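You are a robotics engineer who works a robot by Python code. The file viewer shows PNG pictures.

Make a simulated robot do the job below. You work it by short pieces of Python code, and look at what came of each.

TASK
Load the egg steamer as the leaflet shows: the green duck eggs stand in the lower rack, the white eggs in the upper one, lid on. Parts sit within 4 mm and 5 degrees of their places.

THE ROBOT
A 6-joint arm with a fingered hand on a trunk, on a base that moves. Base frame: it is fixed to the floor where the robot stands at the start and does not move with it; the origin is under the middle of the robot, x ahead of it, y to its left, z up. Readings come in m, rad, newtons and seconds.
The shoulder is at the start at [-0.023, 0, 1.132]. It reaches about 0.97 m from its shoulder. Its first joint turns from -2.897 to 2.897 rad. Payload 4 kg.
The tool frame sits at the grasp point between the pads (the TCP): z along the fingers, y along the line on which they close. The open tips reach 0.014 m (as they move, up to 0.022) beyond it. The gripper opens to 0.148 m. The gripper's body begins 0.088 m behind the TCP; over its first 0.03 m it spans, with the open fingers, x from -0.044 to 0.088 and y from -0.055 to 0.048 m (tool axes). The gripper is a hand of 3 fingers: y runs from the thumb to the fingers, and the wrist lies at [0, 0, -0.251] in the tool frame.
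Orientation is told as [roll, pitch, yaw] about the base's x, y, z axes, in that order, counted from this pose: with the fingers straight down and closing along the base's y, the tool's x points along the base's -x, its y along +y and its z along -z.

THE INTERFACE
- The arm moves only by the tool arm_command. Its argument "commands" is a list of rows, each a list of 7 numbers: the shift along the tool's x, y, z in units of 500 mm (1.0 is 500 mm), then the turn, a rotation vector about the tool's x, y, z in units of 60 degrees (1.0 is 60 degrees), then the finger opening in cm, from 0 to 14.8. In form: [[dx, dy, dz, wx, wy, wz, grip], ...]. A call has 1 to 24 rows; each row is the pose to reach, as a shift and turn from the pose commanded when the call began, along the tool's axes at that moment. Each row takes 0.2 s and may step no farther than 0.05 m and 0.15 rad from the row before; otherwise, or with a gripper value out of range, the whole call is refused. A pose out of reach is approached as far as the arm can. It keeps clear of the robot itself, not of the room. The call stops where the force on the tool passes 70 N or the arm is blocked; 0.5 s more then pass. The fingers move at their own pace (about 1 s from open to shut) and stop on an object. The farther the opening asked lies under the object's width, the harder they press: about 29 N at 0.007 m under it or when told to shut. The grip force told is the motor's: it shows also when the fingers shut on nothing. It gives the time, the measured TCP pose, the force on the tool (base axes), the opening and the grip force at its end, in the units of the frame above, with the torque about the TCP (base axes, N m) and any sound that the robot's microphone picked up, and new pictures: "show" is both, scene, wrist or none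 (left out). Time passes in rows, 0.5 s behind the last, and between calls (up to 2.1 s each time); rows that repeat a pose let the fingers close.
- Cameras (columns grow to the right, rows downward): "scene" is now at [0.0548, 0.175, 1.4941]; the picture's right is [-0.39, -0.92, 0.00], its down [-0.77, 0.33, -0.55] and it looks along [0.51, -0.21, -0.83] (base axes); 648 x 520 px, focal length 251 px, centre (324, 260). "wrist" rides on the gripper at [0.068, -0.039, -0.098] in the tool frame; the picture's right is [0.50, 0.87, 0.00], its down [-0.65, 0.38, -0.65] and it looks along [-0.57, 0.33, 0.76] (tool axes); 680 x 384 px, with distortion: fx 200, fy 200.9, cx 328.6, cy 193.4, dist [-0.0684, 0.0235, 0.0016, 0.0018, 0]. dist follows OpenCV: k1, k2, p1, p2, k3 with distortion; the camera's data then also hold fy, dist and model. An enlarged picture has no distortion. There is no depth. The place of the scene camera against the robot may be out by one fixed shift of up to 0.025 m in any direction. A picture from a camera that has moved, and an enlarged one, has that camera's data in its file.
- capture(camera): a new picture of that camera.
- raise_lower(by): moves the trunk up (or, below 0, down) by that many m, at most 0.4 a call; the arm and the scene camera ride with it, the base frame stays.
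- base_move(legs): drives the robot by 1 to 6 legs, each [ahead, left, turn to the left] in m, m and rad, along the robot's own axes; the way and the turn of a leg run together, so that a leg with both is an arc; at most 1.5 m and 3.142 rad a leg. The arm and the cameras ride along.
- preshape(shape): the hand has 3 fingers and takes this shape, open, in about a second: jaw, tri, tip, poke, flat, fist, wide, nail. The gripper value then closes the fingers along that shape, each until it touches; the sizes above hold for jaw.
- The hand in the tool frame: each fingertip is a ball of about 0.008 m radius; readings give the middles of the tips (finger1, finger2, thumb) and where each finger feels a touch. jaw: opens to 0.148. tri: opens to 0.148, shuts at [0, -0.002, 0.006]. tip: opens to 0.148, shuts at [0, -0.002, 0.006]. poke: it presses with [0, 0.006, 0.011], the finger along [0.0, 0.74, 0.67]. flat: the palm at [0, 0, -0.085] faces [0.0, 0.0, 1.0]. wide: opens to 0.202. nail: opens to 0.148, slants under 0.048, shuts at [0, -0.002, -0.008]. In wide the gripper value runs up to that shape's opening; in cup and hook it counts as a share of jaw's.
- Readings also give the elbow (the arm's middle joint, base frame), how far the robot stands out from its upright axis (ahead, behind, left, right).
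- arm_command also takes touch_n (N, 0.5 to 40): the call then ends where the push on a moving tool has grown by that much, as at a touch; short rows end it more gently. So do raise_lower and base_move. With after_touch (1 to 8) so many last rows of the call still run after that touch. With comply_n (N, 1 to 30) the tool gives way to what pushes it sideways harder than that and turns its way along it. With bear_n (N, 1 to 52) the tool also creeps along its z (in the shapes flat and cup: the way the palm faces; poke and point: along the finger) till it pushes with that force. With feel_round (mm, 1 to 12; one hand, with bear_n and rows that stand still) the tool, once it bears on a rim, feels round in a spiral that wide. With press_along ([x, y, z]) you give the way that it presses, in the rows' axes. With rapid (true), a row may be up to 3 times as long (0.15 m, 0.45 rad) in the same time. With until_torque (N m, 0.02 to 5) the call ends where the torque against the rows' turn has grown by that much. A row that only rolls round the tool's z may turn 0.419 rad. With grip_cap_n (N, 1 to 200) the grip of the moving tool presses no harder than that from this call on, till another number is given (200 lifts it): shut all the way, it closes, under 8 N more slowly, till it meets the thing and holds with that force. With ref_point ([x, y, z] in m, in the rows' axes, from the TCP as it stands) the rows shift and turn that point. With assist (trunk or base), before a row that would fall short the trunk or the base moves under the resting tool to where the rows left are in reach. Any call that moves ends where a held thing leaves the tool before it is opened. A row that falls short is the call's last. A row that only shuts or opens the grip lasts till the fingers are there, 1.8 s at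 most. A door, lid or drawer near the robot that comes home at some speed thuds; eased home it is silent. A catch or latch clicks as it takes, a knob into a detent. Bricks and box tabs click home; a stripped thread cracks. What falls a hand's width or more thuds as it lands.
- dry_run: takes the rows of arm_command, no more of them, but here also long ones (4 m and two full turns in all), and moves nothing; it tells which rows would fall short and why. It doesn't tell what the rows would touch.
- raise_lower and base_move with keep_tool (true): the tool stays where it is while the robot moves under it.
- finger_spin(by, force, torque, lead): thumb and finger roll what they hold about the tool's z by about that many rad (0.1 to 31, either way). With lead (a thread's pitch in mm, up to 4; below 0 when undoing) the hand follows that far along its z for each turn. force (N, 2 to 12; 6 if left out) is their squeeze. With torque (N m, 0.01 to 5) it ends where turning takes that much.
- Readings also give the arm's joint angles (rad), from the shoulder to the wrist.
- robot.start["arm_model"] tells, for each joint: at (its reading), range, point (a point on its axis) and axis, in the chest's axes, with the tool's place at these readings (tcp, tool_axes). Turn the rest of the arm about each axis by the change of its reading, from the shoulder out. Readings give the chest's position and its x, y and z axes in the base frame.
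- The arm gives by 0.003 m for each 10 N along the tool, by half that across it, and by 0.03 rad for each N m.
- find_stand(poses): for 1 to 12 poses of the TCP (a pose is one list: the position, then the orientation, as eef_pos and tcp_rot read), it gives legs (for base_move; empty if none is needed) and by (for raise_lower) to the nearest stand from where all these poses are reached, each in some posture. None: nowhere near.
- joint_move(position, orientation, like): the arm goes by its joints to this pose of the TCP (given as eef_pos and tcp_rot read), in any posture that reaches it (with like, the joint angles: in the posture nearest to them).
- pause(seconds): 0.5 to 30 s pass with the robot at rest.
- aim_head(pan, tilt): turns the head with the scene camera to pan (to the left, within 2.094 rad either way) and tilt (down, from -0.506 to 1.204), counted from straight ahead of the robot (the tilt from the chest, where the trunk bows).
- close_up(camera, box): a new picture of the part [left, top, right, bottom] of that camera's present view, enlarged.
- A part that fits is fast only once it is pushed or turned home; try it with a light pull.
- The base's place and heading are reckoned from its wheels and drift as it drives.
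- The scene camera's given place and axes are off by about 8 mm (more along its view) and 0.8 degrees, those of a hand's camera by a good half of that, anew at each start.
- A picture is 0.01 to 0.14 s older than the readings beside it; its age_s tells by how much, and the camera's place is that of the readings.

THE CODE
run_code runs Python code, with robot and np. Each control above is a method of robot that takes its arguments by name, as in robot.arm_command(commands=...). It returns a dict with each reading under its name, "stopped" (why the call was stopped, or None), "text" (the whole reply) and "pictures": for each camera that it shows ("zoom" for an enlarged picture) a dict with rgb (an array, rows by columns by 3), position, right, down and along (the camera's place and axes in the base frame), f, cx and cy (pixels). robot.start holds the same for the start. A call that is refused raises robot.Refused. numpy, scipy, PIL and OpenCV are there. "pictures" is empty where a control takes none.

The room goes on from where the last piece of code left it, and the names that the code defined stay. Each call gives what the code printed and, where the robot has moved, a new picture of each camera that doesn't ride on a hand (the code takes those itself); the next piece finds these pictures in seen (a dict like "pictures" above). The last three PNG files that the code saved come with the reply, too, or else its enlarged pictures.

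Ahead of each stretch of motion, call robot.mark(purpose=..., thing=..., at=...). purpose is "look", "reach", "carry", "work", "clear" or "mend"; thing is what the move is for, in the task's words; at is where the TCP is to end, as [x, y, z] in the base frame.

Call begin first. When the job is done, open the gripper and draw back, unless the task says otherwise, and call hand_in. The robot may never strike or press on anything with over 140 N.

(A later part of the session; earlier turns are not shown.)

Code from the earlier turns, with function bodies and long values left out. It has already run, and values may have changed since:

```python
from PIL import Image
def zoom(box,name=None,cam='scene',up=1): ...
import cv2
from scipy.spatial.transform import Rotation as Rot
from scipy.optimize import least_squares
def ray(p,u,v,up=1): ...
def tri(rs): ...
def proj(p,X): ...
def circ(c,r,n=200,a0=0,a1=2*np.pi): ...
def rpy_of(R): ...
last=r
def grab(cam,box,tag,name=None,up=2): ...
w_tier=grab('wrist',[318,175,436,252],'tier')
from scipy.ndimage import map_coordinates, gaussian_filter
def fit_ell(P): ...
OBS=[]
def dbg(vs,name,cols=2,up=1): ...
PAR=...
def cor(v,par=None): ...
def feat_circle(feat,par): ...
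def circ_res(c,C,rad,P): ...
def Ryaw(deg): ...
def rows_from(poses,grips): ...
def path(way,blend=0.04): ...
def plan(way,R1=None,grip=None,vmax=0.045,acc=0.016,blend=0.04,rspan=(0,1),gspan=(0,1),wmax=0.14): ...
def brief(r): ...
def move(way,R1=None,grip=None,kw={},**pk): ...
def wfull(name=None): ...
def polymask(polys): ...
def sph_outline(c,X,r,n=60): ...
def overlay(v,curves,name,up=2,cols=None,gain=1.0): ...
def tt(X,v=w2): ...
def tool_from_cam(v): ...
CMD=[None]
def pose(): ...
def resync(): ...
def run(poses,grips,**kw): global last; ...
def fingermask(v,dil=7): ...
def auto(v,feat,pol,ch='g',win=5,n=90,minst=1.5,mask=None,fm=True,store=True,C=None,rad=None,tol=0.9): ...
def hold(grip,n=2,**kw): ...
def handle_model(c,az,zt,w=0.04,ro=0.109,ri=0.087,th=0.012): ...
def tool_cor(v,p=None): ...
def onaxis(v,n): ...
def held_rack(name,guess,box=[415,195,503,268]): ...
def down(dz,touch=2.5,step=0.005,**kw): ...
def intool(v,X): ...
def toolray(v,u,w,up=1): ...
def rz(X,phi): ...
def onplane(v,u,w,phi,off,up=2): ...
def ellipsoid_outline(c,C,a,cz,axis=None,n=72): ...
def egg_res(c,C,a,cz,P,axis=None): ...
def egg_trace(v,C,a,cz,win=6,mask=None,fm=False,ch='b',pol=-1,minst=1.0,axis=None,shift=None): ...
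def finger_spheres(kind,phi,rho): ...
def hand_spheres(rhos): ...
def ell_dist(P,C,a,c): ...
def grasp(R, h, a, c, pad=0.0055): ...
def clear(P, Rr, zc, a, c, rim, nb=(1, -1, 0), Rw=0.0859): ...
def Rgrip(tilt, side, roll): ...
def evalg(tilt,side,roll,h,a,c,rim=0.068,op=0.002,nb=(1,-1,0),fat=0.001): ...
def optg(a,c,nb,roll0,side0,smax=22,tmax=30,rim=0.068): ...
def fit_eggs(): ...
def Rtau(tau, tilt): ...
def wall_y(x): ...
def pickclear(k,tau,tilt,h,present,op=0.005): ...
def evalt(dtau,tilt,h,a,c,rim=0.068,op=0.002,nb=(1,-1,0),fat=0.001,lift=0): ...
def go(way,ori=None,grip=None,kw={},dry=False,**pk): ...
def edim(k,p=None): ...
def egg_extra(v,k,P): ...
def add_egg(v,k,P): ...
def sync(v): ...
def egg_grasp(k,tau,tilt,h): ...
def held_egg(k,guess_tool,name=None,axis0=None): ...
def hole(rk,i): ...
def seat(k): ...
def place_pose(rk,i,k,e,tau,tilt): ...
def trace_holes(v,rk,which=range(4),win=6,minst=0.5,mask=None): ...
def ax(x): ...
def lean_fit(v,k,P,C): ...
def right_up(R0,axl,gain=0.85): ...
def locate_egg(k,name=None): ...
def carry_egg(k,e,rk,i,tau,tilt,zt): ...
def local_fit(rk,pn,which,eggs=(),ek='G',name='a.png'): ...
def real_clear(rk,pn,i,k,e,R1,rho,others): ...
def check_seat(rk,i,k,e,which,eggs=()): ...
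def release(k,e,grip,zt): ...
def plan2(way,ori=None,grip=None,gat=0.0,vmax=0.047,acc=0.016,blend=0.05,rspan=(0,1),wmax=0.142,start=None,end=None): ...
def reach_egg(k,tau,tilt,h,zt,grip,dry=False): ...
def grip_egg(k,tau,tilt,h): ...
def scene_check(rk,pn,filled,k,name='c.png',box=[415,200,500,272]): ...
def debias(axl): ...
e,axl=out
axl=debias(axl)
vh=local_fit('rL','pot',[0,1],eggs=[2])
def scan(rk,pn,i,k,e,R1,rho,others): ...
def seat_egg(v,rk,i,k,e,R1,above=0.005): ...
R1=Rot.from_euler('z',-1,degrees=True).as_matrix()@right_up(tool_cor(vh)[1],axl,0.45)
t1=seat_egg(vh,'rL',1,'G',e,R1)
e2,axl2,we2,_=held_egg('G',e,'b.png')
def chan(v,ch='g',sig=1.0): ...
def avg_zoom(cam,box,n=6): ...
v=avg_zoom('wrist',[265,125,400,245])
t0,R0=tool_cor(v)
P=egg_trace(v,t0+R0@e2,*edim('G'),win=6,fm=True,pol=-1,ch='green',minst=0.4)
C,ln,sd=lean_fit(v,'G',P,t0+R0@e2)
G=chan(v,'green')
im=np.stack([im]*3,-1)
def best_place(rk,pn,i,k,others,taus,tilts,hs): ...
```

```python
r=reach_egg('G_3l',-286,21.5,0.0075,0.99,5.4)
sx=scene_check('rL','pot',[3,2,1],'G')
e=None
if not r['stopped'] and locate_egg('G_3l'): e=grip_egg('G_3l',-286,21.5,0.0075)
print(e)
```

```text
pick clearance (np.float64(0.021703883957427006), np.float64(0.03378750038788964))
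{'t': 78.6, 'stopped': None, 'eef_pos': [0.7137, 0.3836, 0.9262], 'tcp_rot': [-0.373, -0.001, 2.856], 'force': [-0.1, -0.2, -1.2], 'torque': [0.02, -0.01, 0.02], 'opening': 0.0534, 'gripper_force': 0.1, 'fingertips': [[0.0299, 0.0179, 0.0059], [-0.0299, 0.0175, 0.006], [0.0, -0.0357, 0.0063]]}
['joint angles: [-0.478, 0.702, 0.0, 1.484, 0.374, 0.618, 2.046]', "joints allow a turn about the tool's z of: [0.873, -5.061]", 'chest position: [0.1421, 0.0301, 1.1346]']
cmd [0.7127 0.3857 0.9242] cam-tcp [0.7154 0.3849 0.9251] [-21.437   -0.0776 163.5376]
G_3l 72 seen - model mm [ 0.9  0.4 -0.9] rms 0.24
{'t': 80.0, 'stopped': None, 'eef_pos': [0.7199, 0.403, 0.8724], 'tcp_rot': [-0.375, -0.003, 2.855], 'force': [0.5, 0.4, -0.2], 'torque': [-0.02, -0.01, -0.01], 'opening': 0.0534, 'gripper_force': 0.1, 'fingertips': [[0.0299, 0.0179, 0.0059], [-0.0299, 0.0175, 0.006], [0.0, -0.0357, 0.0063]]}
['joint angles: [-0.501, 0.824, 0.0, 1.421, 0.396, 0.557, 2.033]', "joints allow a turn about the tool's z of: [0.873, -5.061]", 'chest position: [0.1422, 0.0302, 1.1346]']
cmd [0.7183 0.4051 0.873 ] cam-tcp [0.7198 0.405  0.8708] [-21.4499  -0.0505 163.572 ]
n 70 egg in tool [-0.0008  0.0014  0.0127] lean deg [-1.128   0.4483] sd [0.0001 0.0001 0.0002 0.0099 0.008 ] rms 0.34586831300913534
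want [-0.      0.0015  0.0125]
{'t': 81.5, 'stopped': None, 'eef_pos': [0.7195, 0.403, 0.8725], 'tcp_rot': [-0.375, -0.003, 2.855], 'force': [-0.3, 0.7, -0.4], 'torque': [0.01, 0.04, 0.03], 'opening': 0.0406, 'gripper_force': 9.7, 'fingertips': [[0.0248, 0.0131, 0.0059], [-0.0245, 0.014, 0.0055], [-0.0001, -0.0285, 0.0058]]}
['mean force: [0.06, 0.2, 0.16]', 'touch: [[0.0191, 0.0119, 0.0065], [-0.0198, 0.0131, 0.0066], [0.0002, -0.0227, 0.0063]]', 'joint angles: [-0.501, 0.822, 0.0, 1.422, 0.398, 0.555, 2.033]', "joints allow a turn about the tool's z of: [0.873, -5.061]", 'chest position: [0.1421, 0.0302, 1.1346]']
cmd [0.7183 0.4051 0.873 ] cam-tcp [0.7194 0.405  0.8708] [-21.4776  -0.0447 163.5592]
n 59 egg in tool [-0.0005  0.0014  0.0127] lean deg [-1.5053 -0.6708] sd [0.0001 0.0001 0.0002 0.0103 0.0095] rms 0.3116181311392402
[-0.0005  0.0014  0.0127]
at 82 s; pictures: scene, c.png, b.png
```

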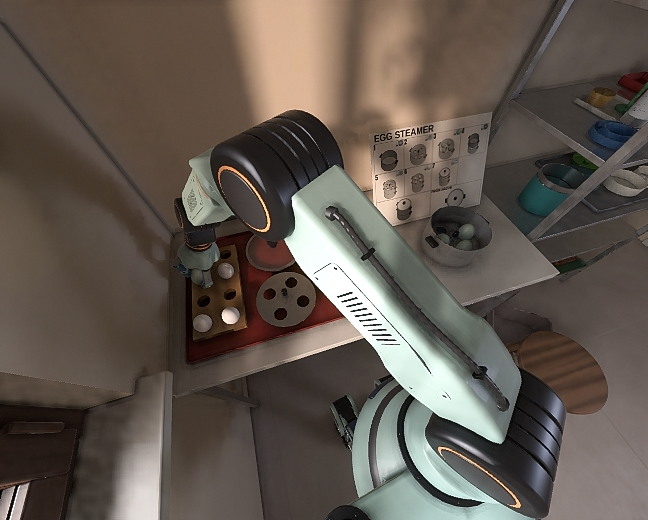

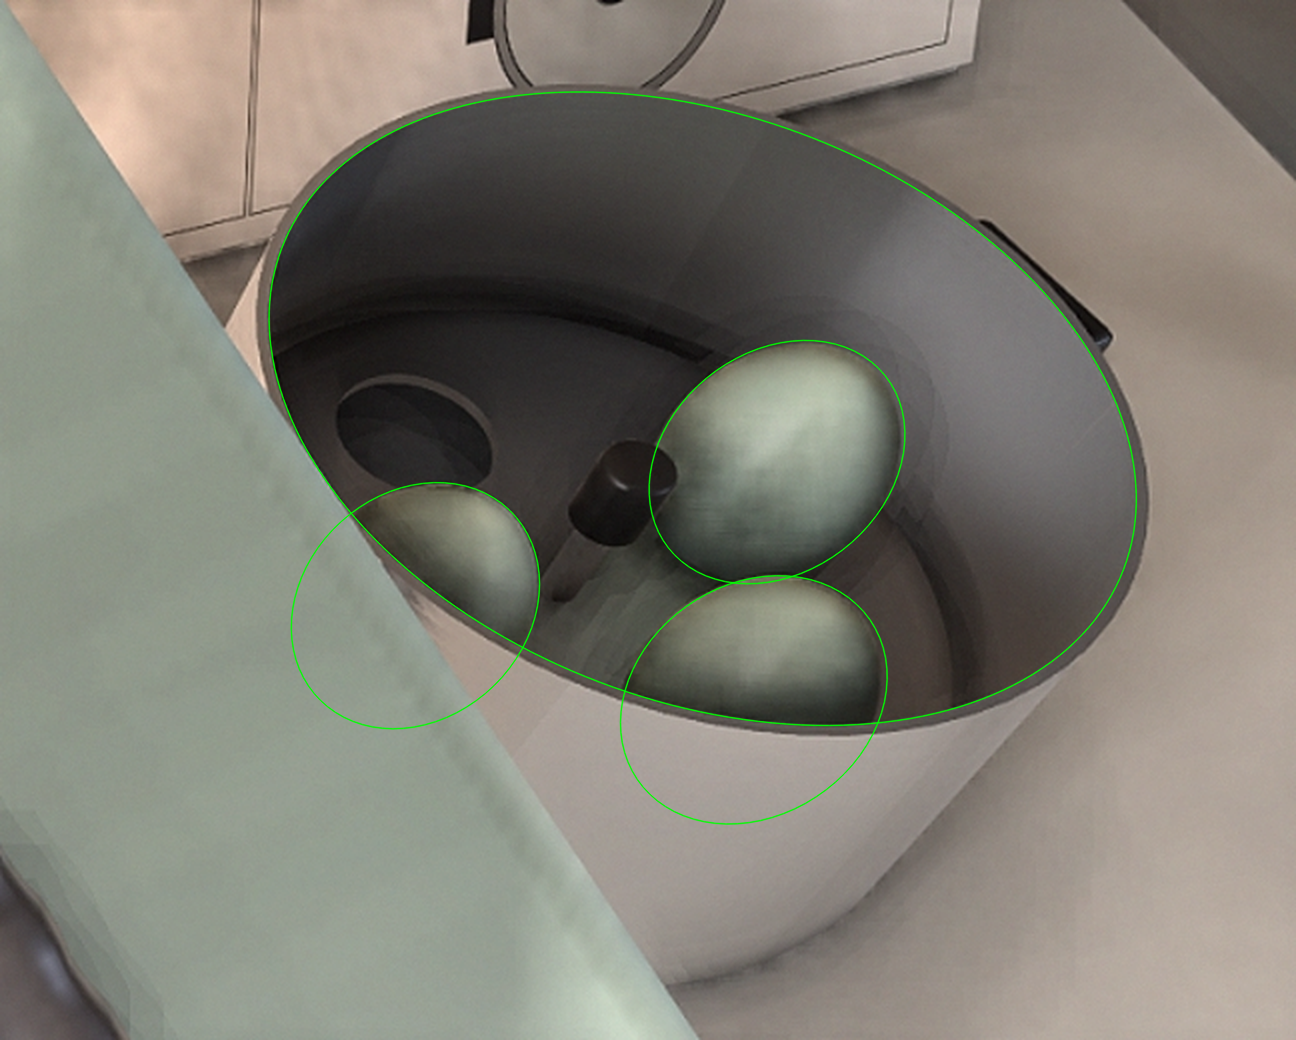

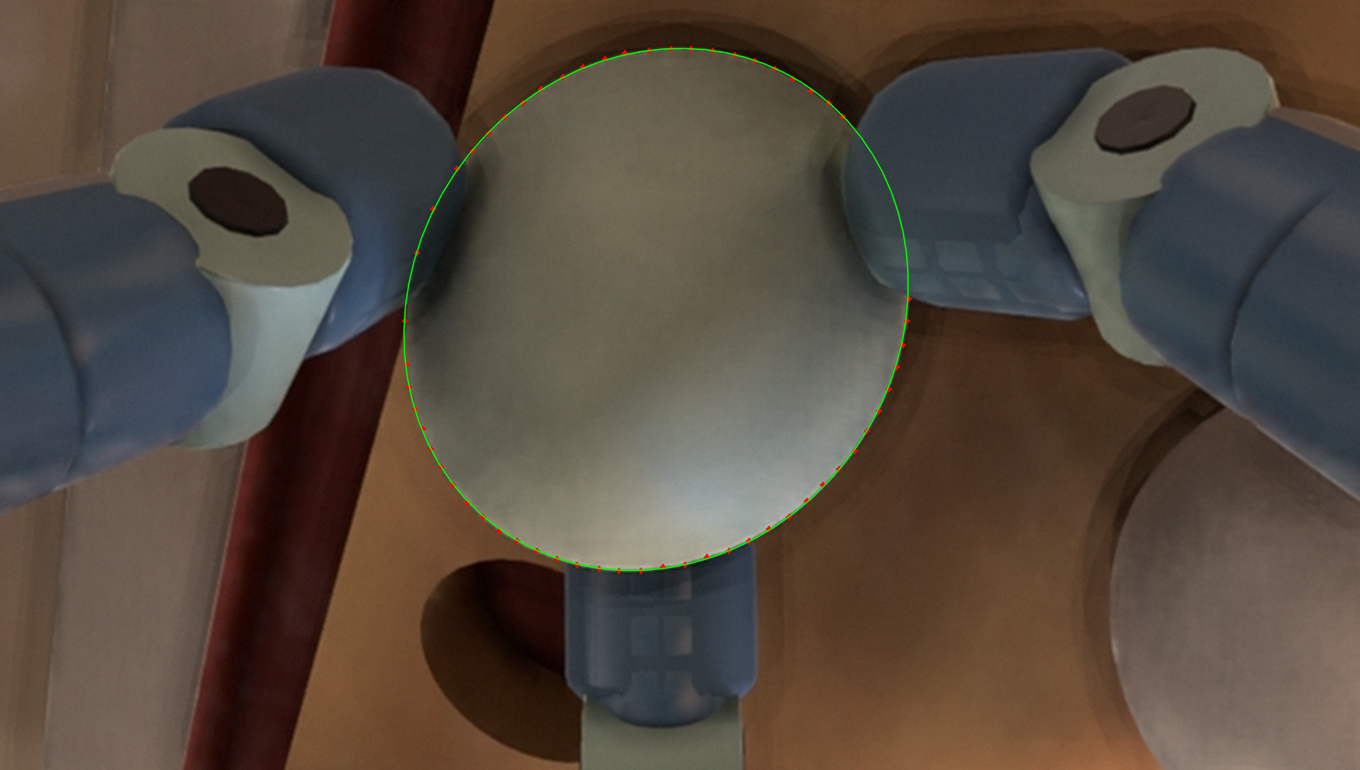

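```python
out=carry_egg('G_3l',e,'rL',0,-327.5,21,0.995)
wfull('b.png')
e,axl=out;axl=debias(axl)
vh=local_fit('rL','pot',[0],eggs=[1,3])
R1=right_up(tool_cor(vh)[1],axl);print(np.degrees(rpy_of(R1)));dz=scan('rL','pot',0,'G',e,R1,0.030,[1,2,3])
```

```text
{'t': 82.6, 'stopped': None, 'eef_pos': [0.7197, 0.4043, 0.8988], 'tcp_rot': [-0.375, -0.003, 2.855], 'force': [-1.1, -0.1, -0.3], 'torque': [0.04, -0.02, 0.01], 'opening': 0.0411, 'gripper_force': 9.8, 'fingertips': [[0.0245, 0.0127, 0.0053], [-0.0245, 0.014, 0.0055], [-0.0001, -0.0285, 0.0058]]}
['touch: [[0.0192, 0.0117, 0.0067], [-0.0206, 0.0127, 0.0073], [0.0, -0.0214, 0.0049]]', 'joint angles: [-0.503, 0.778, 0.0, 1.426, 0.372, 0.592, 2.065]', "joints allow a turn about the tool's z of: [0.873, -5.061]", 'chest position: [0.1421, 0.0302, 1.1346]']
cmd [0.7183 0.4051 0.898 ] cam-tcp [0.7203 0.4055 0.8983] [-21.5072  -0.011  163.528 ]
n 57 egg in tool [-0.0005  0.0014  0.0127] lean deg [-1.9013 -0.5796] sd [0.0001 0.0001 0.0002 0.0108 0.01  ] rms 0.3584246271885426
{'t': 87.6, 'stopped': None, 'eef_pos': [0.59, -0.3514, 0.9407], 'tcp_rot': [-0.368, -0.006, 2.13], 'force': [-0.9, 0.5, -1.0], 'torque': [0.0, -0.01, 0.0], 'opening': 0.0403, 'gripper_force': 9.6, 'fingertips': [[0.0236, 0.013, 0.006], [-0.0245, 0.014, 0.0055], [-0.0005, -0.0269, 0.0052]]}
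['touch: [[0.0178, 0.0119, 0.0065], [-0.02, 0.0123, 0.0068], [0.0002, -0.0214, 0.0052]]', 'joint angles: [0.913, 0.641, 0.0, 1.62, 0.625, 0.873, 1.25]', "joints allow a turn about the tool's z of: [1.745, -4.189]", 'chest position: [0.1421, 0.0301, 1.1346]']
cmd [ 0.593  -0.3515  0.9432] cam-tcp [ 0.5909 -0.3507  0.9407] [-21.0892  -0.1816 122.0959]
n 49 egg in tool [-0.0007  0.0014  0.0133] lean deg [-2.4623 -0.8553] sd [0.0001 0.0001 0.0002 0.0112 0.0123] rms 0.3365919486276356
('rL', 'h0') 24 shift mm [ 3.1 -1.3 -0.1]
('pot', 'rim') 67 shift mm [ 1.9 -2.1 -1. ]
view [-0.0007  0.0015  0.0011 -0.0003  0.0025  0.0004] rack moved [ 0.0017  0.0008 -0.0067] cost 38.2 rack-pot mm [0.4 2.7] angle 0.5464433221268529
egg 3 (array([ 10.4413, -24.5725]), array([2.5845, 3.5499]))
[-18.6607   0.3332 122.1198]
-10 [-2.9  9.8 -3.7 28.9  8.1]; -8 [-2.7  8.1 -2.7 27.3  9.7]; -6 [-2.5  6.5 -1.7 25.7 11.3]; -4 [-2.2  4.8 -0.6 24.3 12.9]; -2 [-1.9  3.1  0.6 22.9 14.6]; 0 [-1.6  1.4  1.9 21.6 16.3]; 2 [-1.3 -0.3  3.2 20.5 17.9]; 4 [-0.9 -2.   4.6 19.4 19.5]; 6 [-2.3 -3.7  6.  18.5 21.2]; 8 [-3.8 -5.4  7.4 17.8 22.8]; 10 [-5.2 -7.1  8.9 17.1 24.4]; 
best (np.float64(-1.3), 2)
at 88 s; pictures: scene, b.png, a.png
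```

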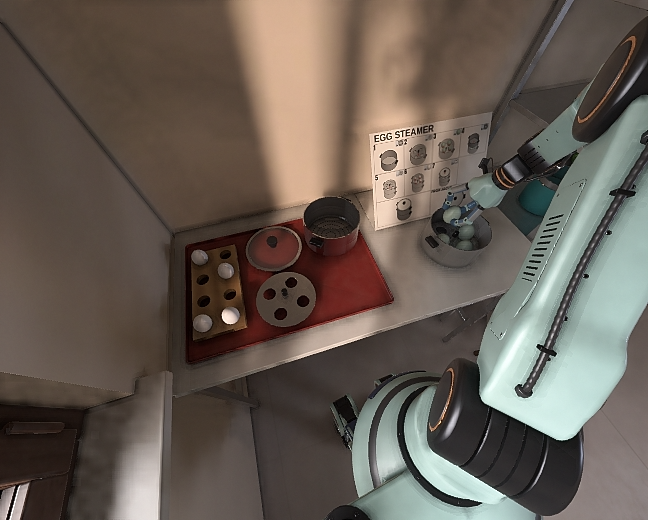

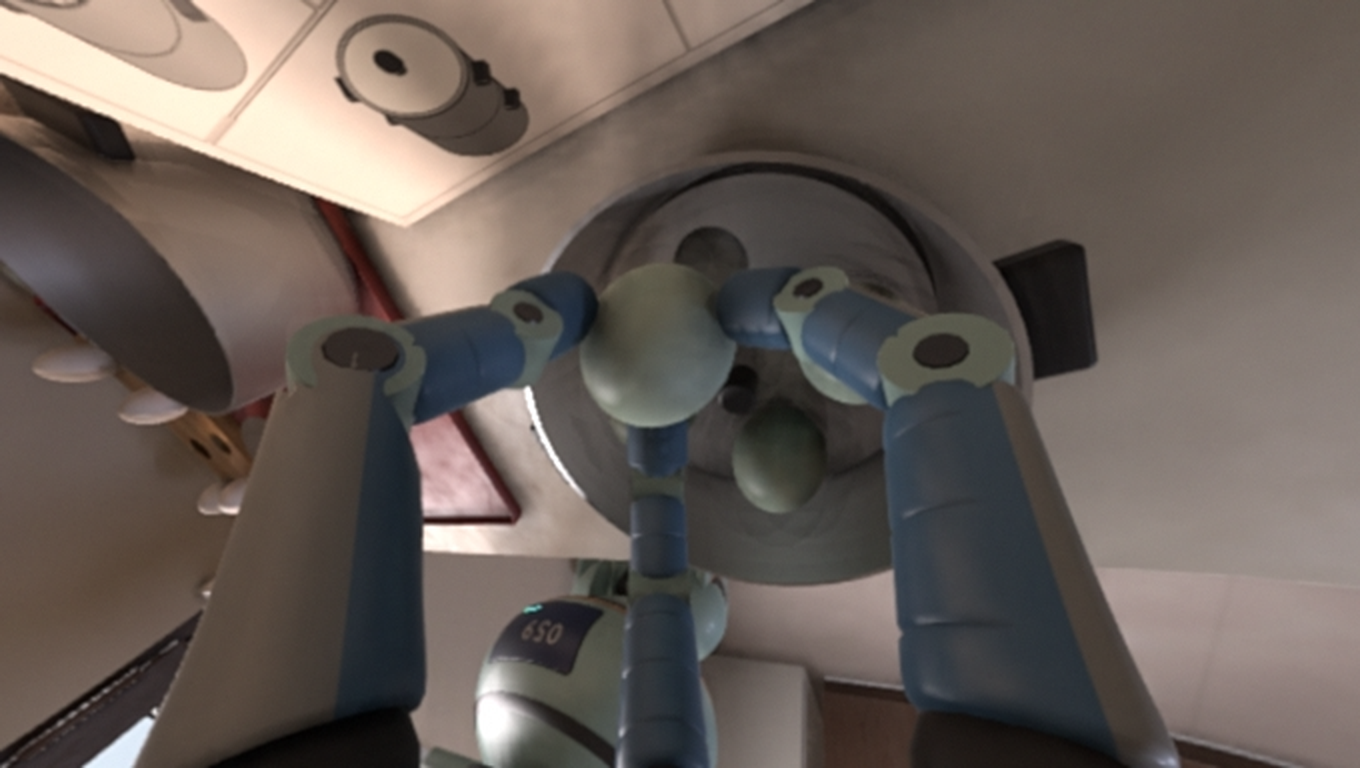

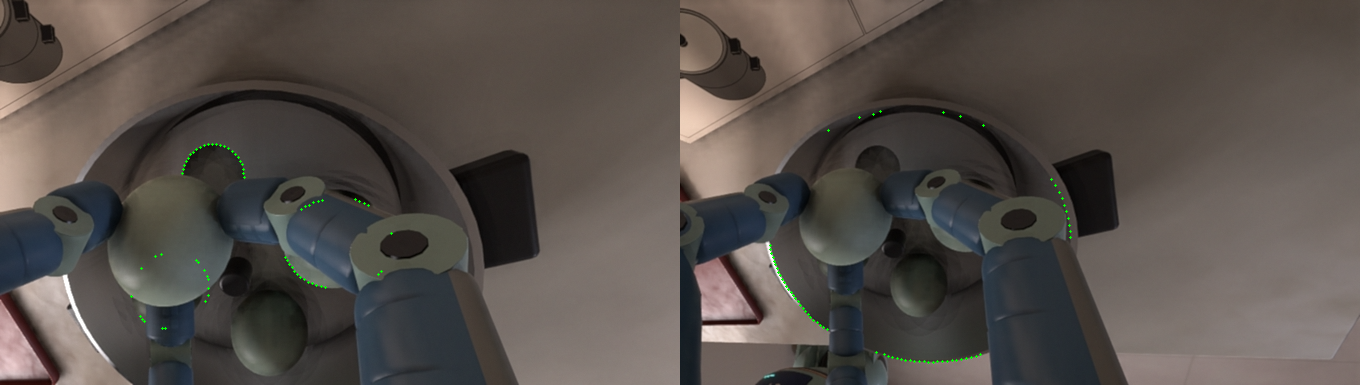

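```python
PAR['rL']=np.array([0.5464,-0.3501,0.8512,0.0162]);key='vw_%.1f'%last['t'];PAR[key]=np.zeros(6)
v=avg_zoom('wrist',[250,70,530,305],3);c=cor(v)
overlay(v,[proj(c,circ(*feat_circle(f,PAR))) for f in [('pot','rim'),('rL','h0'),('rL','plate')]]+[proj(c,circ(PAR['rL'][:3]+[0,0,0.0421],0.008))]+[ellipsoid_outline(c,hole('rL',i)+[0,0,seat('G')],*edim('G')) for i in (2,3)],'a.png',gain=1.6)
sx=grab('scene',[415,185,505,262],'pot');sx['t']=1.9;t0,R0=tool_cor(v)
overlay(sx,[ellipsoid_outline(cor(sx),t0+R0@e,*edim('G')),proj(cor(sx),circ(*feat_circle(('rL','h0'),PAR)))],'b.png',gain=1.6)
```

```text
at 88 s; pictures: a.png, b.png
```

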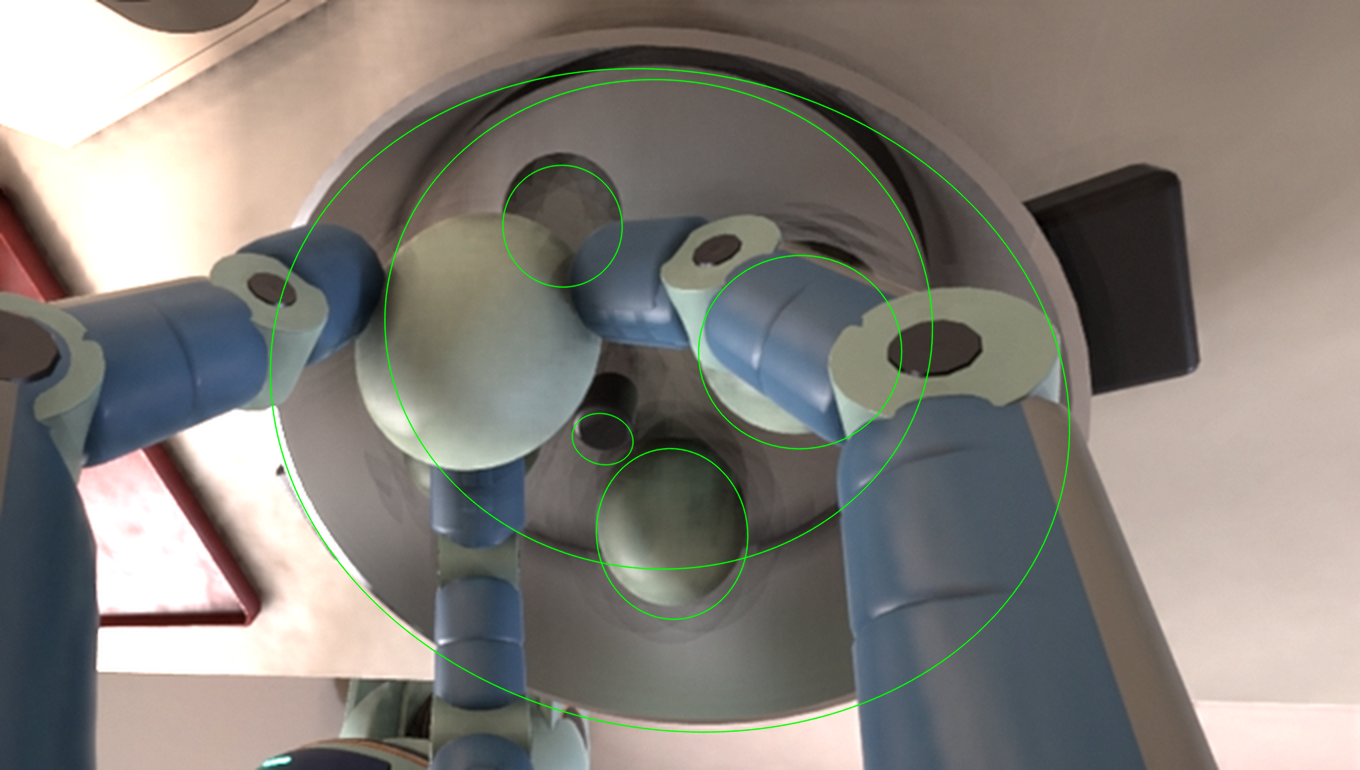

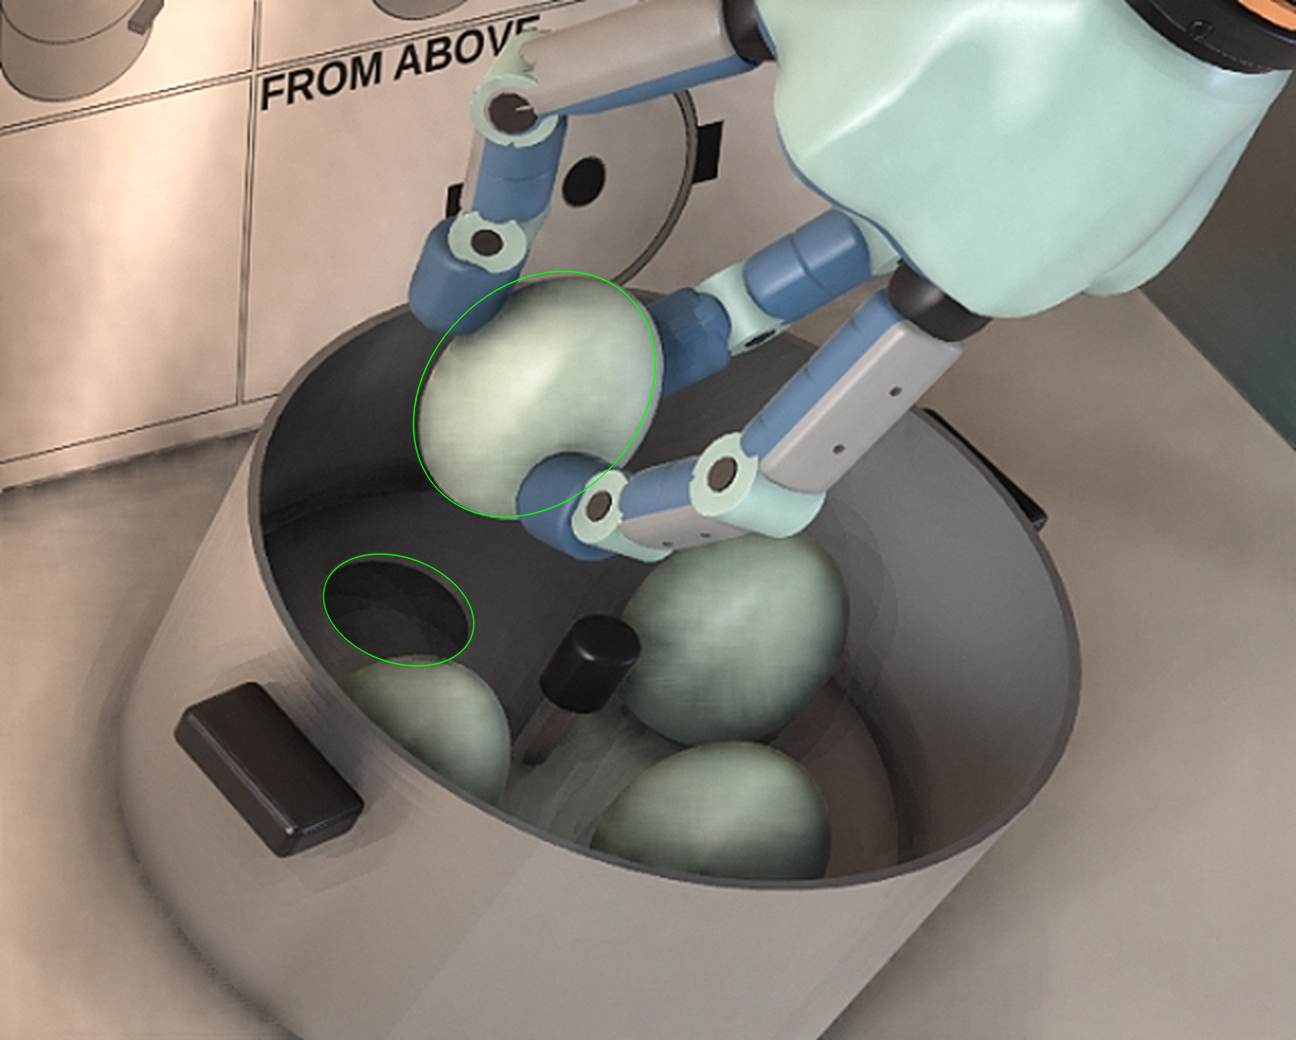

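```python
def fit_view(key,terms,x0=None):
    def res(x):
        p=dict(PAR);p[key]=x;return np.concatenate([x[:3]/0.0025,x[3:6]/0.003]+[np.atleast_1d(f(p)) for f in terms])
    s=least_squares(res,PAR.get(key,np.zeros(6)),x_scale=0.001,loss='soft_l1');PAR[key]=s.x;print(key,s.x,'cost',round(s.cost,1))
def t_circ(v,f,P,s=0.6): return lambda p:circ_res(cor(v,p),*feat_circle(f,p),P)/s*np.sqrt(min(1,16/len(P)))
def t_pt(v,X,uv,s=1.0): return lambda p:(proj(cor(v,p),X)[0]-uv)/s
def t_egg(v,C,k,P,s=1.0): return lambda p:egg_res(cor(v,p),C,*edim(k),P)/s*np.sqrt(min(1,8/len(P)))
n0=len(OBS);vh['dbg']=[];trace_holes(vh,'rL',[0],win=9);Ph0=OBS[-1][2];del OBS[n0:]
terms=[t_circ(vh,('rL','h0'),Ph0),t_pt(v,PAR['rL'][:3]+[0,0,0.0421],np.array([604,428])/2)]
fit_view(key,terms)
Pr,_=auto(v,('pot','rim'),1,'r',n=200,win=3,minst=0.6,tol=1.2,store=False)
terms.append(t_circ(v,('pot','rim'),Pr))
fit_view(key,terms)
c=cor(v)
overlay(v,[proj(c,circ(*feat_circle(f,PAR))) for f in [('pot','rim'),('rL','h0'),('rL','plate')]]+[proj(c,circ(PAR['rL'][:3]+[0,0,0.0421],0.008))]+[ellipsoid_outline(c,hole('rL',i)+[0,0,seat('G')],*edim('G')) for i in (2,3)],'a.png',gain=1.6)
e,axl,we,Pe=held_egg('G',e);t0,R0=tool_cor(we)
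Ps=egg_trace(sx,t0+R0@e,*edim('G'),win=5,pol=-1,ch='g',fm=True,minst=1.5,mask=lambda P:~((P[:,0]<330)&(P[:,1]<160)))
s=least_squares(lambda x:np.r_[egg_res(cor(we),x[:3],*edim('G'),Pe,ax(x)),egg_res(cor(sx),x[:3]+x[5:],*edim('G'),Ps,ax(x)),x[5:]/0.002],np.r_[t0+R0@e,0,0,0,0,0],x_scale=[0.001]*3+[0.03]*2+[0.001]*3,loss='cauchy')
print(len(Ps),np.degrees(s.x[3:5]),s.x[5:],lean_fit(sx,'G',Ps,t0+R0@e));dbg([sx],'b.png',cols=1,up=2)
axl=debias(axl)
for gn in (0,0.3,0.6):
    R1=right_up(R0,axl,gn);print(gn,np.degrees(R1@axl)[:2]);scan('rL','pot',0,'G',e,R1,0.030,[1,2,3])
```

```text
('rL', 'h0') 24 shift mm [ 3.1 -1.3 -0.2]
vw_87.6 [-0.0028  0.001   0.001  -0.      0.0007 -0.0004] cost 1.4
('pot', 'rim') 92 shift mm [ 0.7 -0.6 -0.6]
vw_87.6 [-0.0034  0.0006  0.0018  0.0001 -0.0004 -0.0079] cost 5.7
n 48 egg in tool [-0.0006  0.0015  0.0133] lean deg [-2.5976 -0.8886] sd [0.0001 0.0001 0.0002 0.0109 0.0121] rms 0.31408868267084966
31 [-2.5927 -0.6904] [ 0.0005 -0.0001 -0.    ] (array([ 0.5904, -0.3465,  0.9304]), array([-2.9994,  0.7855]), array([2.1014, 2.1071]))
0 [-2.2175 -2.0643]
-10 [ 0.6  9.9 -4.2 27.3  6.2]; -8 [ 0.8  8.2 -3.3 25.6  7.8]; -6 [ 1.   6.6 -2.2 24.1  9.5]; -4 [ 1.3  4.9 -1.1 22.6 11.1]; -2 [ 1.5  3.2  0.1 21.2 12.8]; 0 [ 1.8  1.5  1.4 19.9 14.5]; 2 [ 1.1 -0.2  2.7 18.7 16.2]; 4 [-0.4 -1.9  4.1 17.6 17.9]; 6 [-1.9 -3.6  5.5 16.7 19.6]; 8 [-3.3 -5.3  7.  16.  21.4]; 10 [-4.7 -7.   8.5 15.4 23. ]; 
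best (np.float64(1.4), 0)
0.3 [-1.5529 -1.4457]
-10 [-0.1 10.1 -4.2 28.2  6.6]; -8 [ 0.1  8.5 -3.2 26.5  8.2]; -6 [ 0.3  6.8 -2.2 24.9  9.9]; -4 [ 0.6  5.1 -1.1 23.4 11.5]; -2 [ 0.8  3.4  0.1 22.  13.2]; 0 [ 1.1  1.7  1.3 20.7 14.9]; 2 [ 1.2  0.1  2.7 19.5 16.6]; 4 [-0.2 -1.7  4.  18.5 18.3]; 6 [-1.7 -3.4  5.5 17.5 20. ]; 8 [-3.1 -5.1  6.9 16.8 21.6]; 10 [-4.5 -6.8  8.4 16.1 23.3]; 
best (np.float64(1.1), 0)
0.6 [-0.888  -0.8266]
-10 [-0.8 10.4 -4.1 29.   7.1]; -8 [-0.6  8.7 -3.2 27.4  8.7]; -6 [-0.4  7.  -2.2 25.8 10.3]; -4 [-0.1  5.4 -1.1 24.3 12. ]; -2 [ 0.2  3.7  0.1 22.9 13.6]; 0 [ 0.5  2.   1.3 21.6 15.3]; 2 [ 0.8  0.3  2.6 20.4 17. ]; 4 [-0.1 -1.4  4.  19.3 18.7]; 6 [-1.5 -3.1  5.4 18.3 20.3]; 8 [-2.9 -4.8  6.8 17.5 21.9]; 10 [-4.3 -6.5  8.3 16.9 23.5]; 
best (np.float64(0.5), 0)
at 88 s; pictures: a.png, b.png
```

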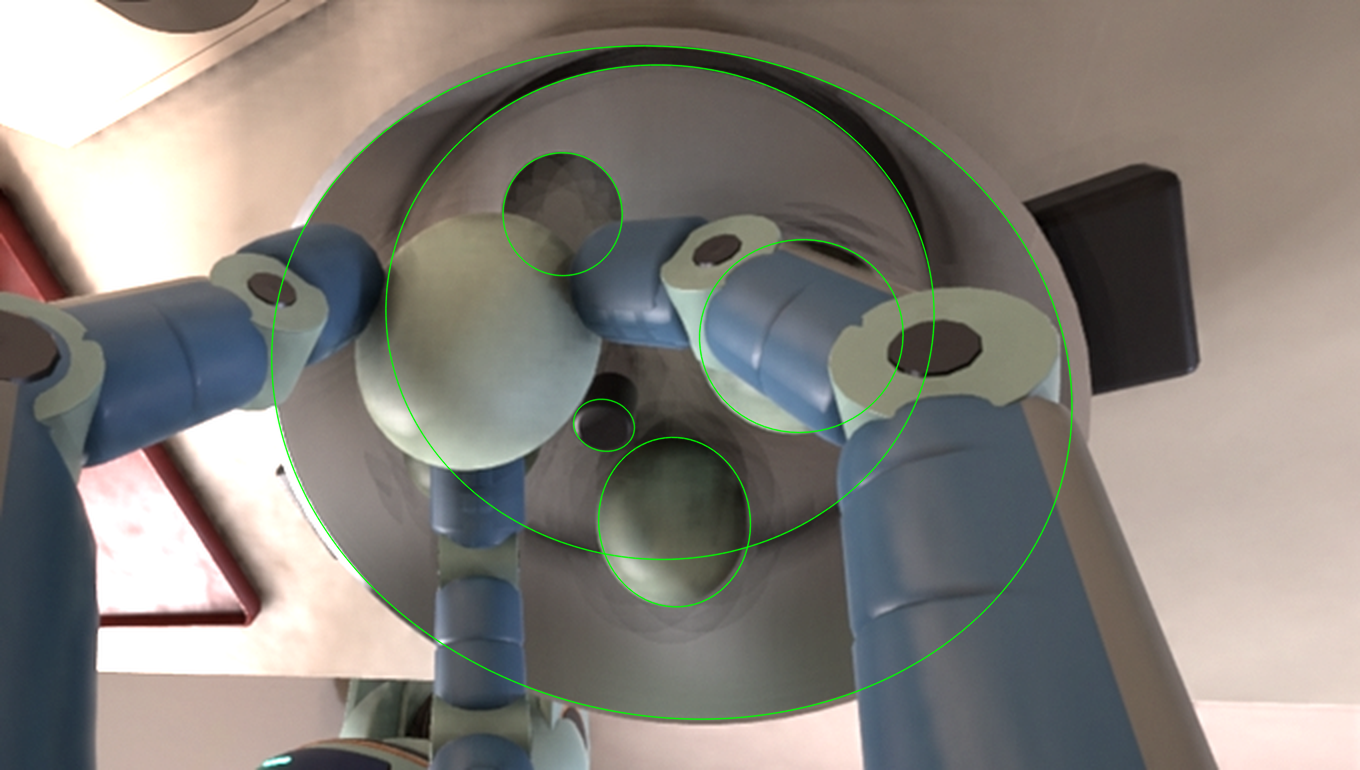

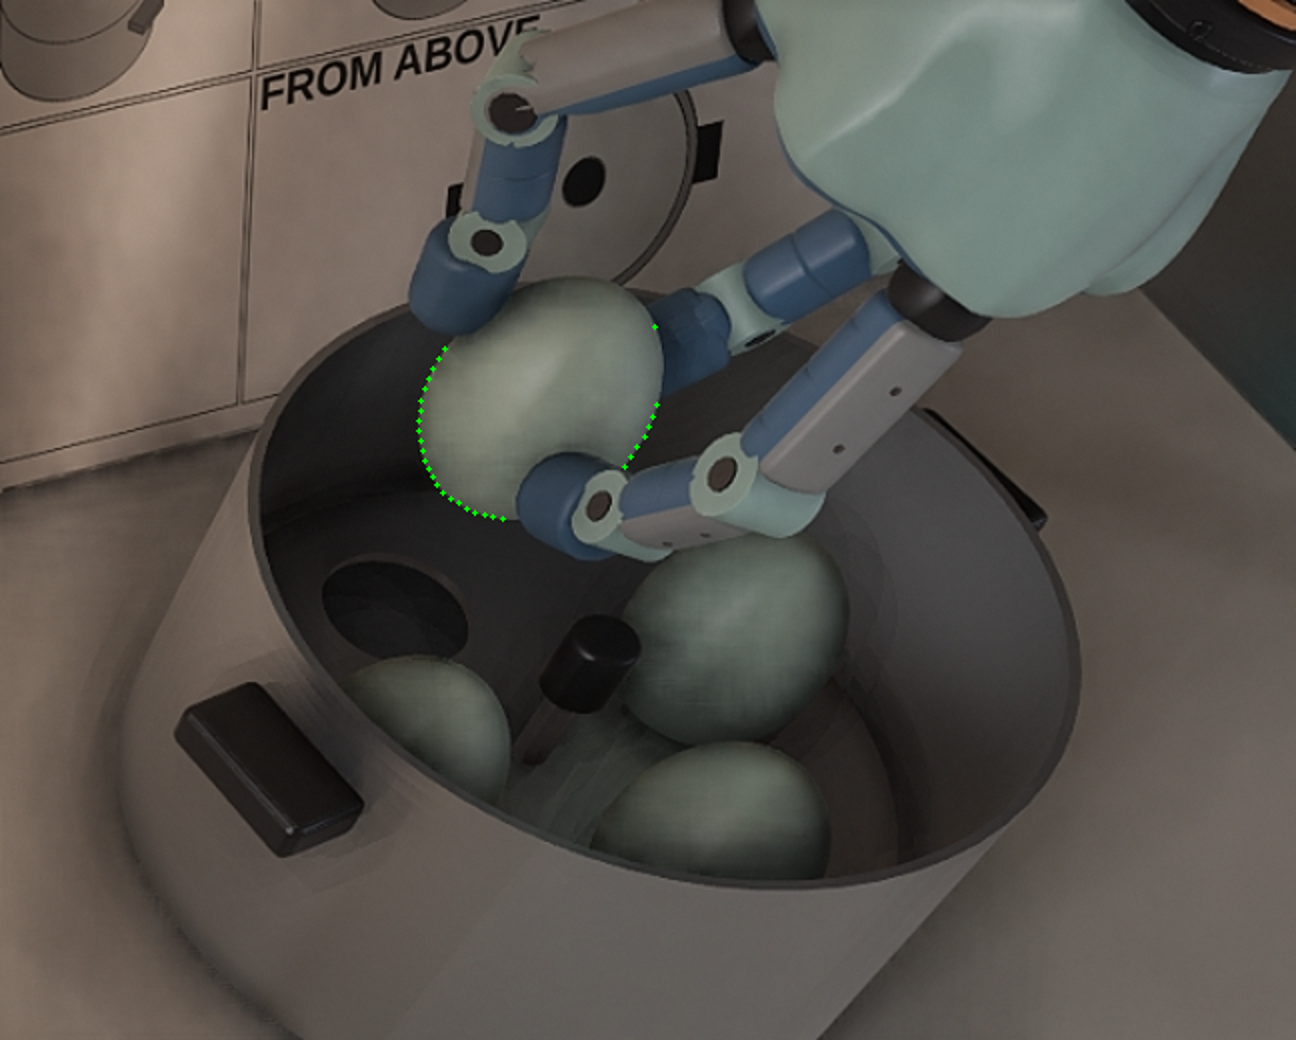

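```python
R1=right_up(R0,axl,0.55)
t1=seat_egg(we,'rL',0,'G',e,R1);print('expected',t1)
e2,axl2,we2,_=held_egg('G',e,'b.png')
sx=scene_check('rL','pot',[3,2,1,0],'G',name='a.png')
```

```text
shift [  5.2  -1.6 -58.6]
{'t': 89.3, 'stopped': None, 'eef_pos': [0.5972, -0.352, 0.8886], 'tcp_rot': [-0.34, 0.001, 2.132], 'force': [0.2, 0.2, -0.7], 'torque': [0.0, 0.01, -0.04], 'opening': 0.0403, 'gripper_force': 10.0, 'fingertips': [[0.0236, 0.013, 0.006], [-0.0245, 0.014, 0.0055], [-0.0005, -0.0269, 0.0052]]}
['touch: [[0.0176, 0.0125, 0.0063], [-0.0194, 0.0128, 0.0071], [0.0006, -0.0219, 0.0052]]', 'joint angles: [0.883, 0.735, 0.0, 1.611, 0.644, 0.775, 1.222]', "joints allow a turn about the tool's z of: [1.745, -4.189]", 'chest position: [0.1421, 0.0302, 1.1346]']
cmd [ 0.5932 -0.3514  0.8889] cam-tcp [ 0.5965 -0.3534  0.8869] [-19.6059   0.3259 122.1446]
{'t': 90.7, 'stopped': "stopped in row 5: the force on the tool changed by as much as was asked; the commanded pose now lies on the row's line, as far along as the tool got", 'eef_pos': [0.5955, -0.3528, 0.8823], 'tcp_rot': [-0.34, 0.001, 2.132], 'force': [-0.3, 0.4, 0.0], 'torque': [0.02, 0.04, -0.01], 'opening': 0.0399, 'gripper_force': 9.4, 'fingertips': [[0.0236, 0.013, 0.006], [-0.0245, 0.014, 0.0055], [0.0004, -0.0283, 0.006]]}
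['touch: [[0.0174, 0.0103, 0.0065], [-0.0202, 0.0119, 0.0071], [0.0, -0.0223, 0.0061]]', 'joint angles: [0.885, 0.745, 0.0, 1.609, 0.649, 0.77, 1.215]', "joints allow a turn about the tool's z of: [1.745, -4.189]", 'chest position: [0.142, 0.0302, 1.1346]', "stopped in row 5: the force on the tool changed by as much as was asked; the commanded pose now lies on the row's line, as far along as the tool got"]
cmd [ 0.5951 -0.3528  0.8826] cam-tcp [ 0.5947 -0.3527  0.8828] [-19.4847   0.1718 122.1396]
expected [ 0.5932 -0.3514  0.8839]
n 53 egg in tool [-0.0009  0.0016  0.0139] lean deg [-2.009   1.2837] sd [0.0001 0.0002 0.0003 0.0124 0.0102] rms 0.3073427351949182
at 91 s; pictures: scene, b.png, a.png
```

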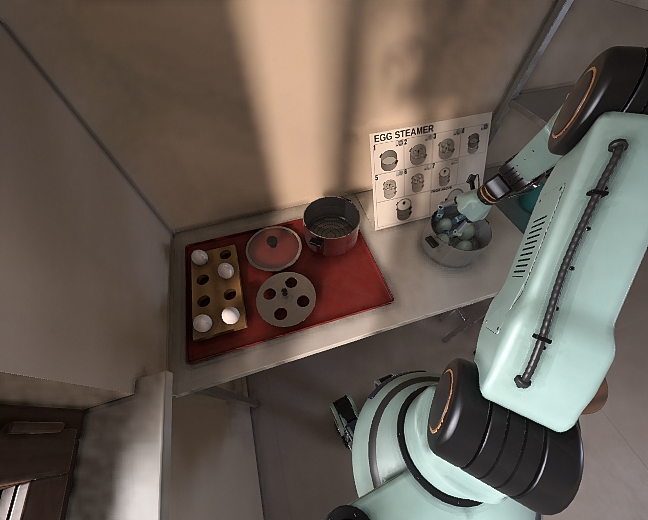

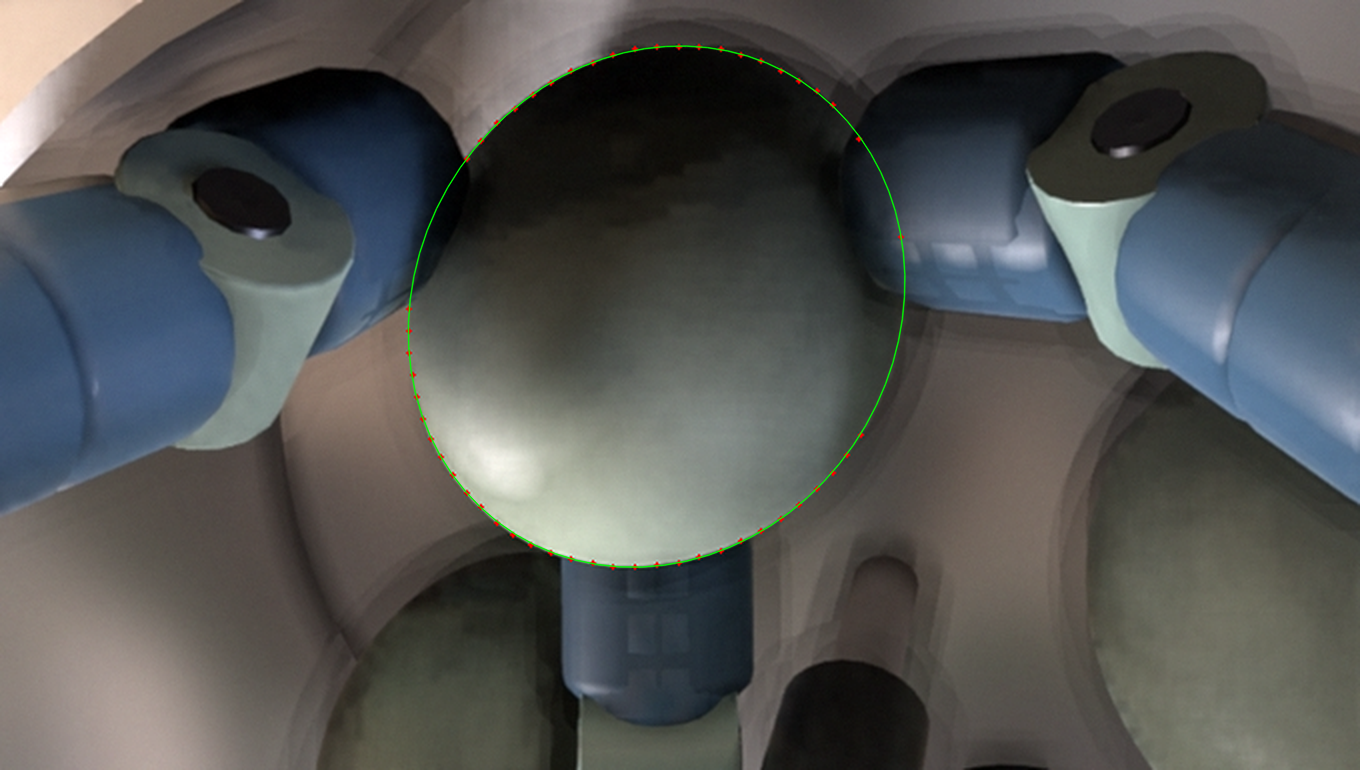

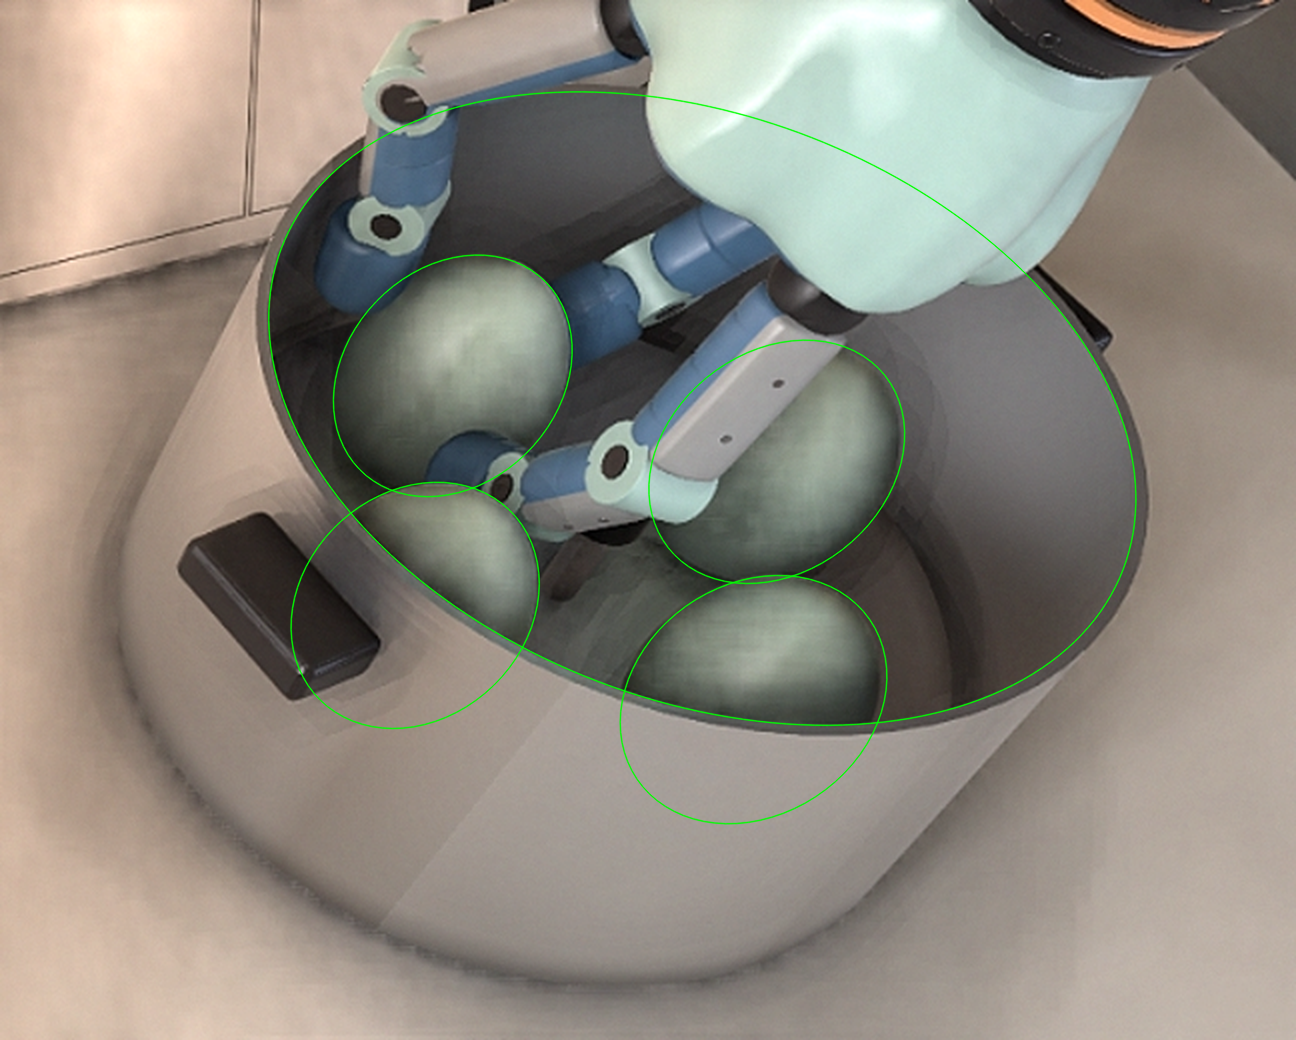

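```python
release('G',e2,4.6,0.98)
st=avg_zoom('scene',[295,190,370,260],3);st['t']=1.9;c=cor(st);cw=cor(w_tier);T=PAR['tier']
print(tri([ray(c,238,416),ray(cw,470,180)]),tri([ray(c,155,388),ray(cw,466,232)]),tri([ray(c,461,76),ray(cw,75,223)]),tri([ray(c,386,52),ray(cw,84,272)]))
for az in (122,):
    cur=[proj(c,Q) for Q in handle_model(T,np.radians(az),T[2]-0.0145,w=0.038,ro=0.108,th=0.010)]
    cur+=[proj(c,circ(T-[0,0,dz],r_)) for dz,r_ in [(0,0.0885),(0.085,0.0885)]]
    overlay(st,cur,'a.png',gain=1.6)
    overlay(w_tier,[proj(cw,Q) for Q in handle_model(T,np.radians(az),T[2]-0.0145,w=0.038,ro=0.108,th=0.010)]+[proj(cw,circ(T-[0,0,dz],r_)) for dz,r_ in [(0,0.0885),(0.085,0.0885)]],'b.png',gain=1.4)
zoom([415,110,445,137],'c.png',up=2);
```

```text
{'t': 91.5, 'stopped': None, 'eef_pos': [0.5957, -0.3529, 0.8825], 'tcp_rot': [-0.34, 0.001, 2.132], 'force': [0.5, 0.1, 0.4], 'torque': [0.04, 0.04, 0.05], 'opening': 0.0438, 'gripper_force': 0.1, 'fingertips': [[0.0245, 0.0139, 0.0057], [-0.0266, 0.015, 0.0061], [-0.0007, -0.03, 0.0066]]}
['mean force: [-1.02, 0.15, -0.07]', 'joint angles: [0.885, 0.745, 0.0, 1.609, 0.649, 0.77, 1.215]', "joints allow a turn about the tool's z of: [1.745, -4.189]", 'chest position: [0.1421, 0.0301, 1.1346]']
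cmd [ 0.5951 -0.3528  0.8826] cam-tcp [ 0.5948 -0.3529  0.8829] [-19.4892   0.1945 122.1386]
n 57 egg in tool [-0.0014  0.002   0.0143] lean deg [-2.2436  1.4906] sd [0.0001 0.0002 0.0003 0.0114 0.01  ] rms 0.3206208479529484
(array([0.6532, 0.0568, 0.9017]), [0.0023, 0.0023]) (array([0.6814, 0.0818, 0.9026]), [0.0003, 0.0003]) (array([ 0.7887, -0.1075,  0.9001]), [0.0037, 0.0037]) (array([ 0.8189, -0.0837,  0.9008]), [0.001, 0.001])
at 91 s; pictures: scene, a.png, b.png, c.png
```

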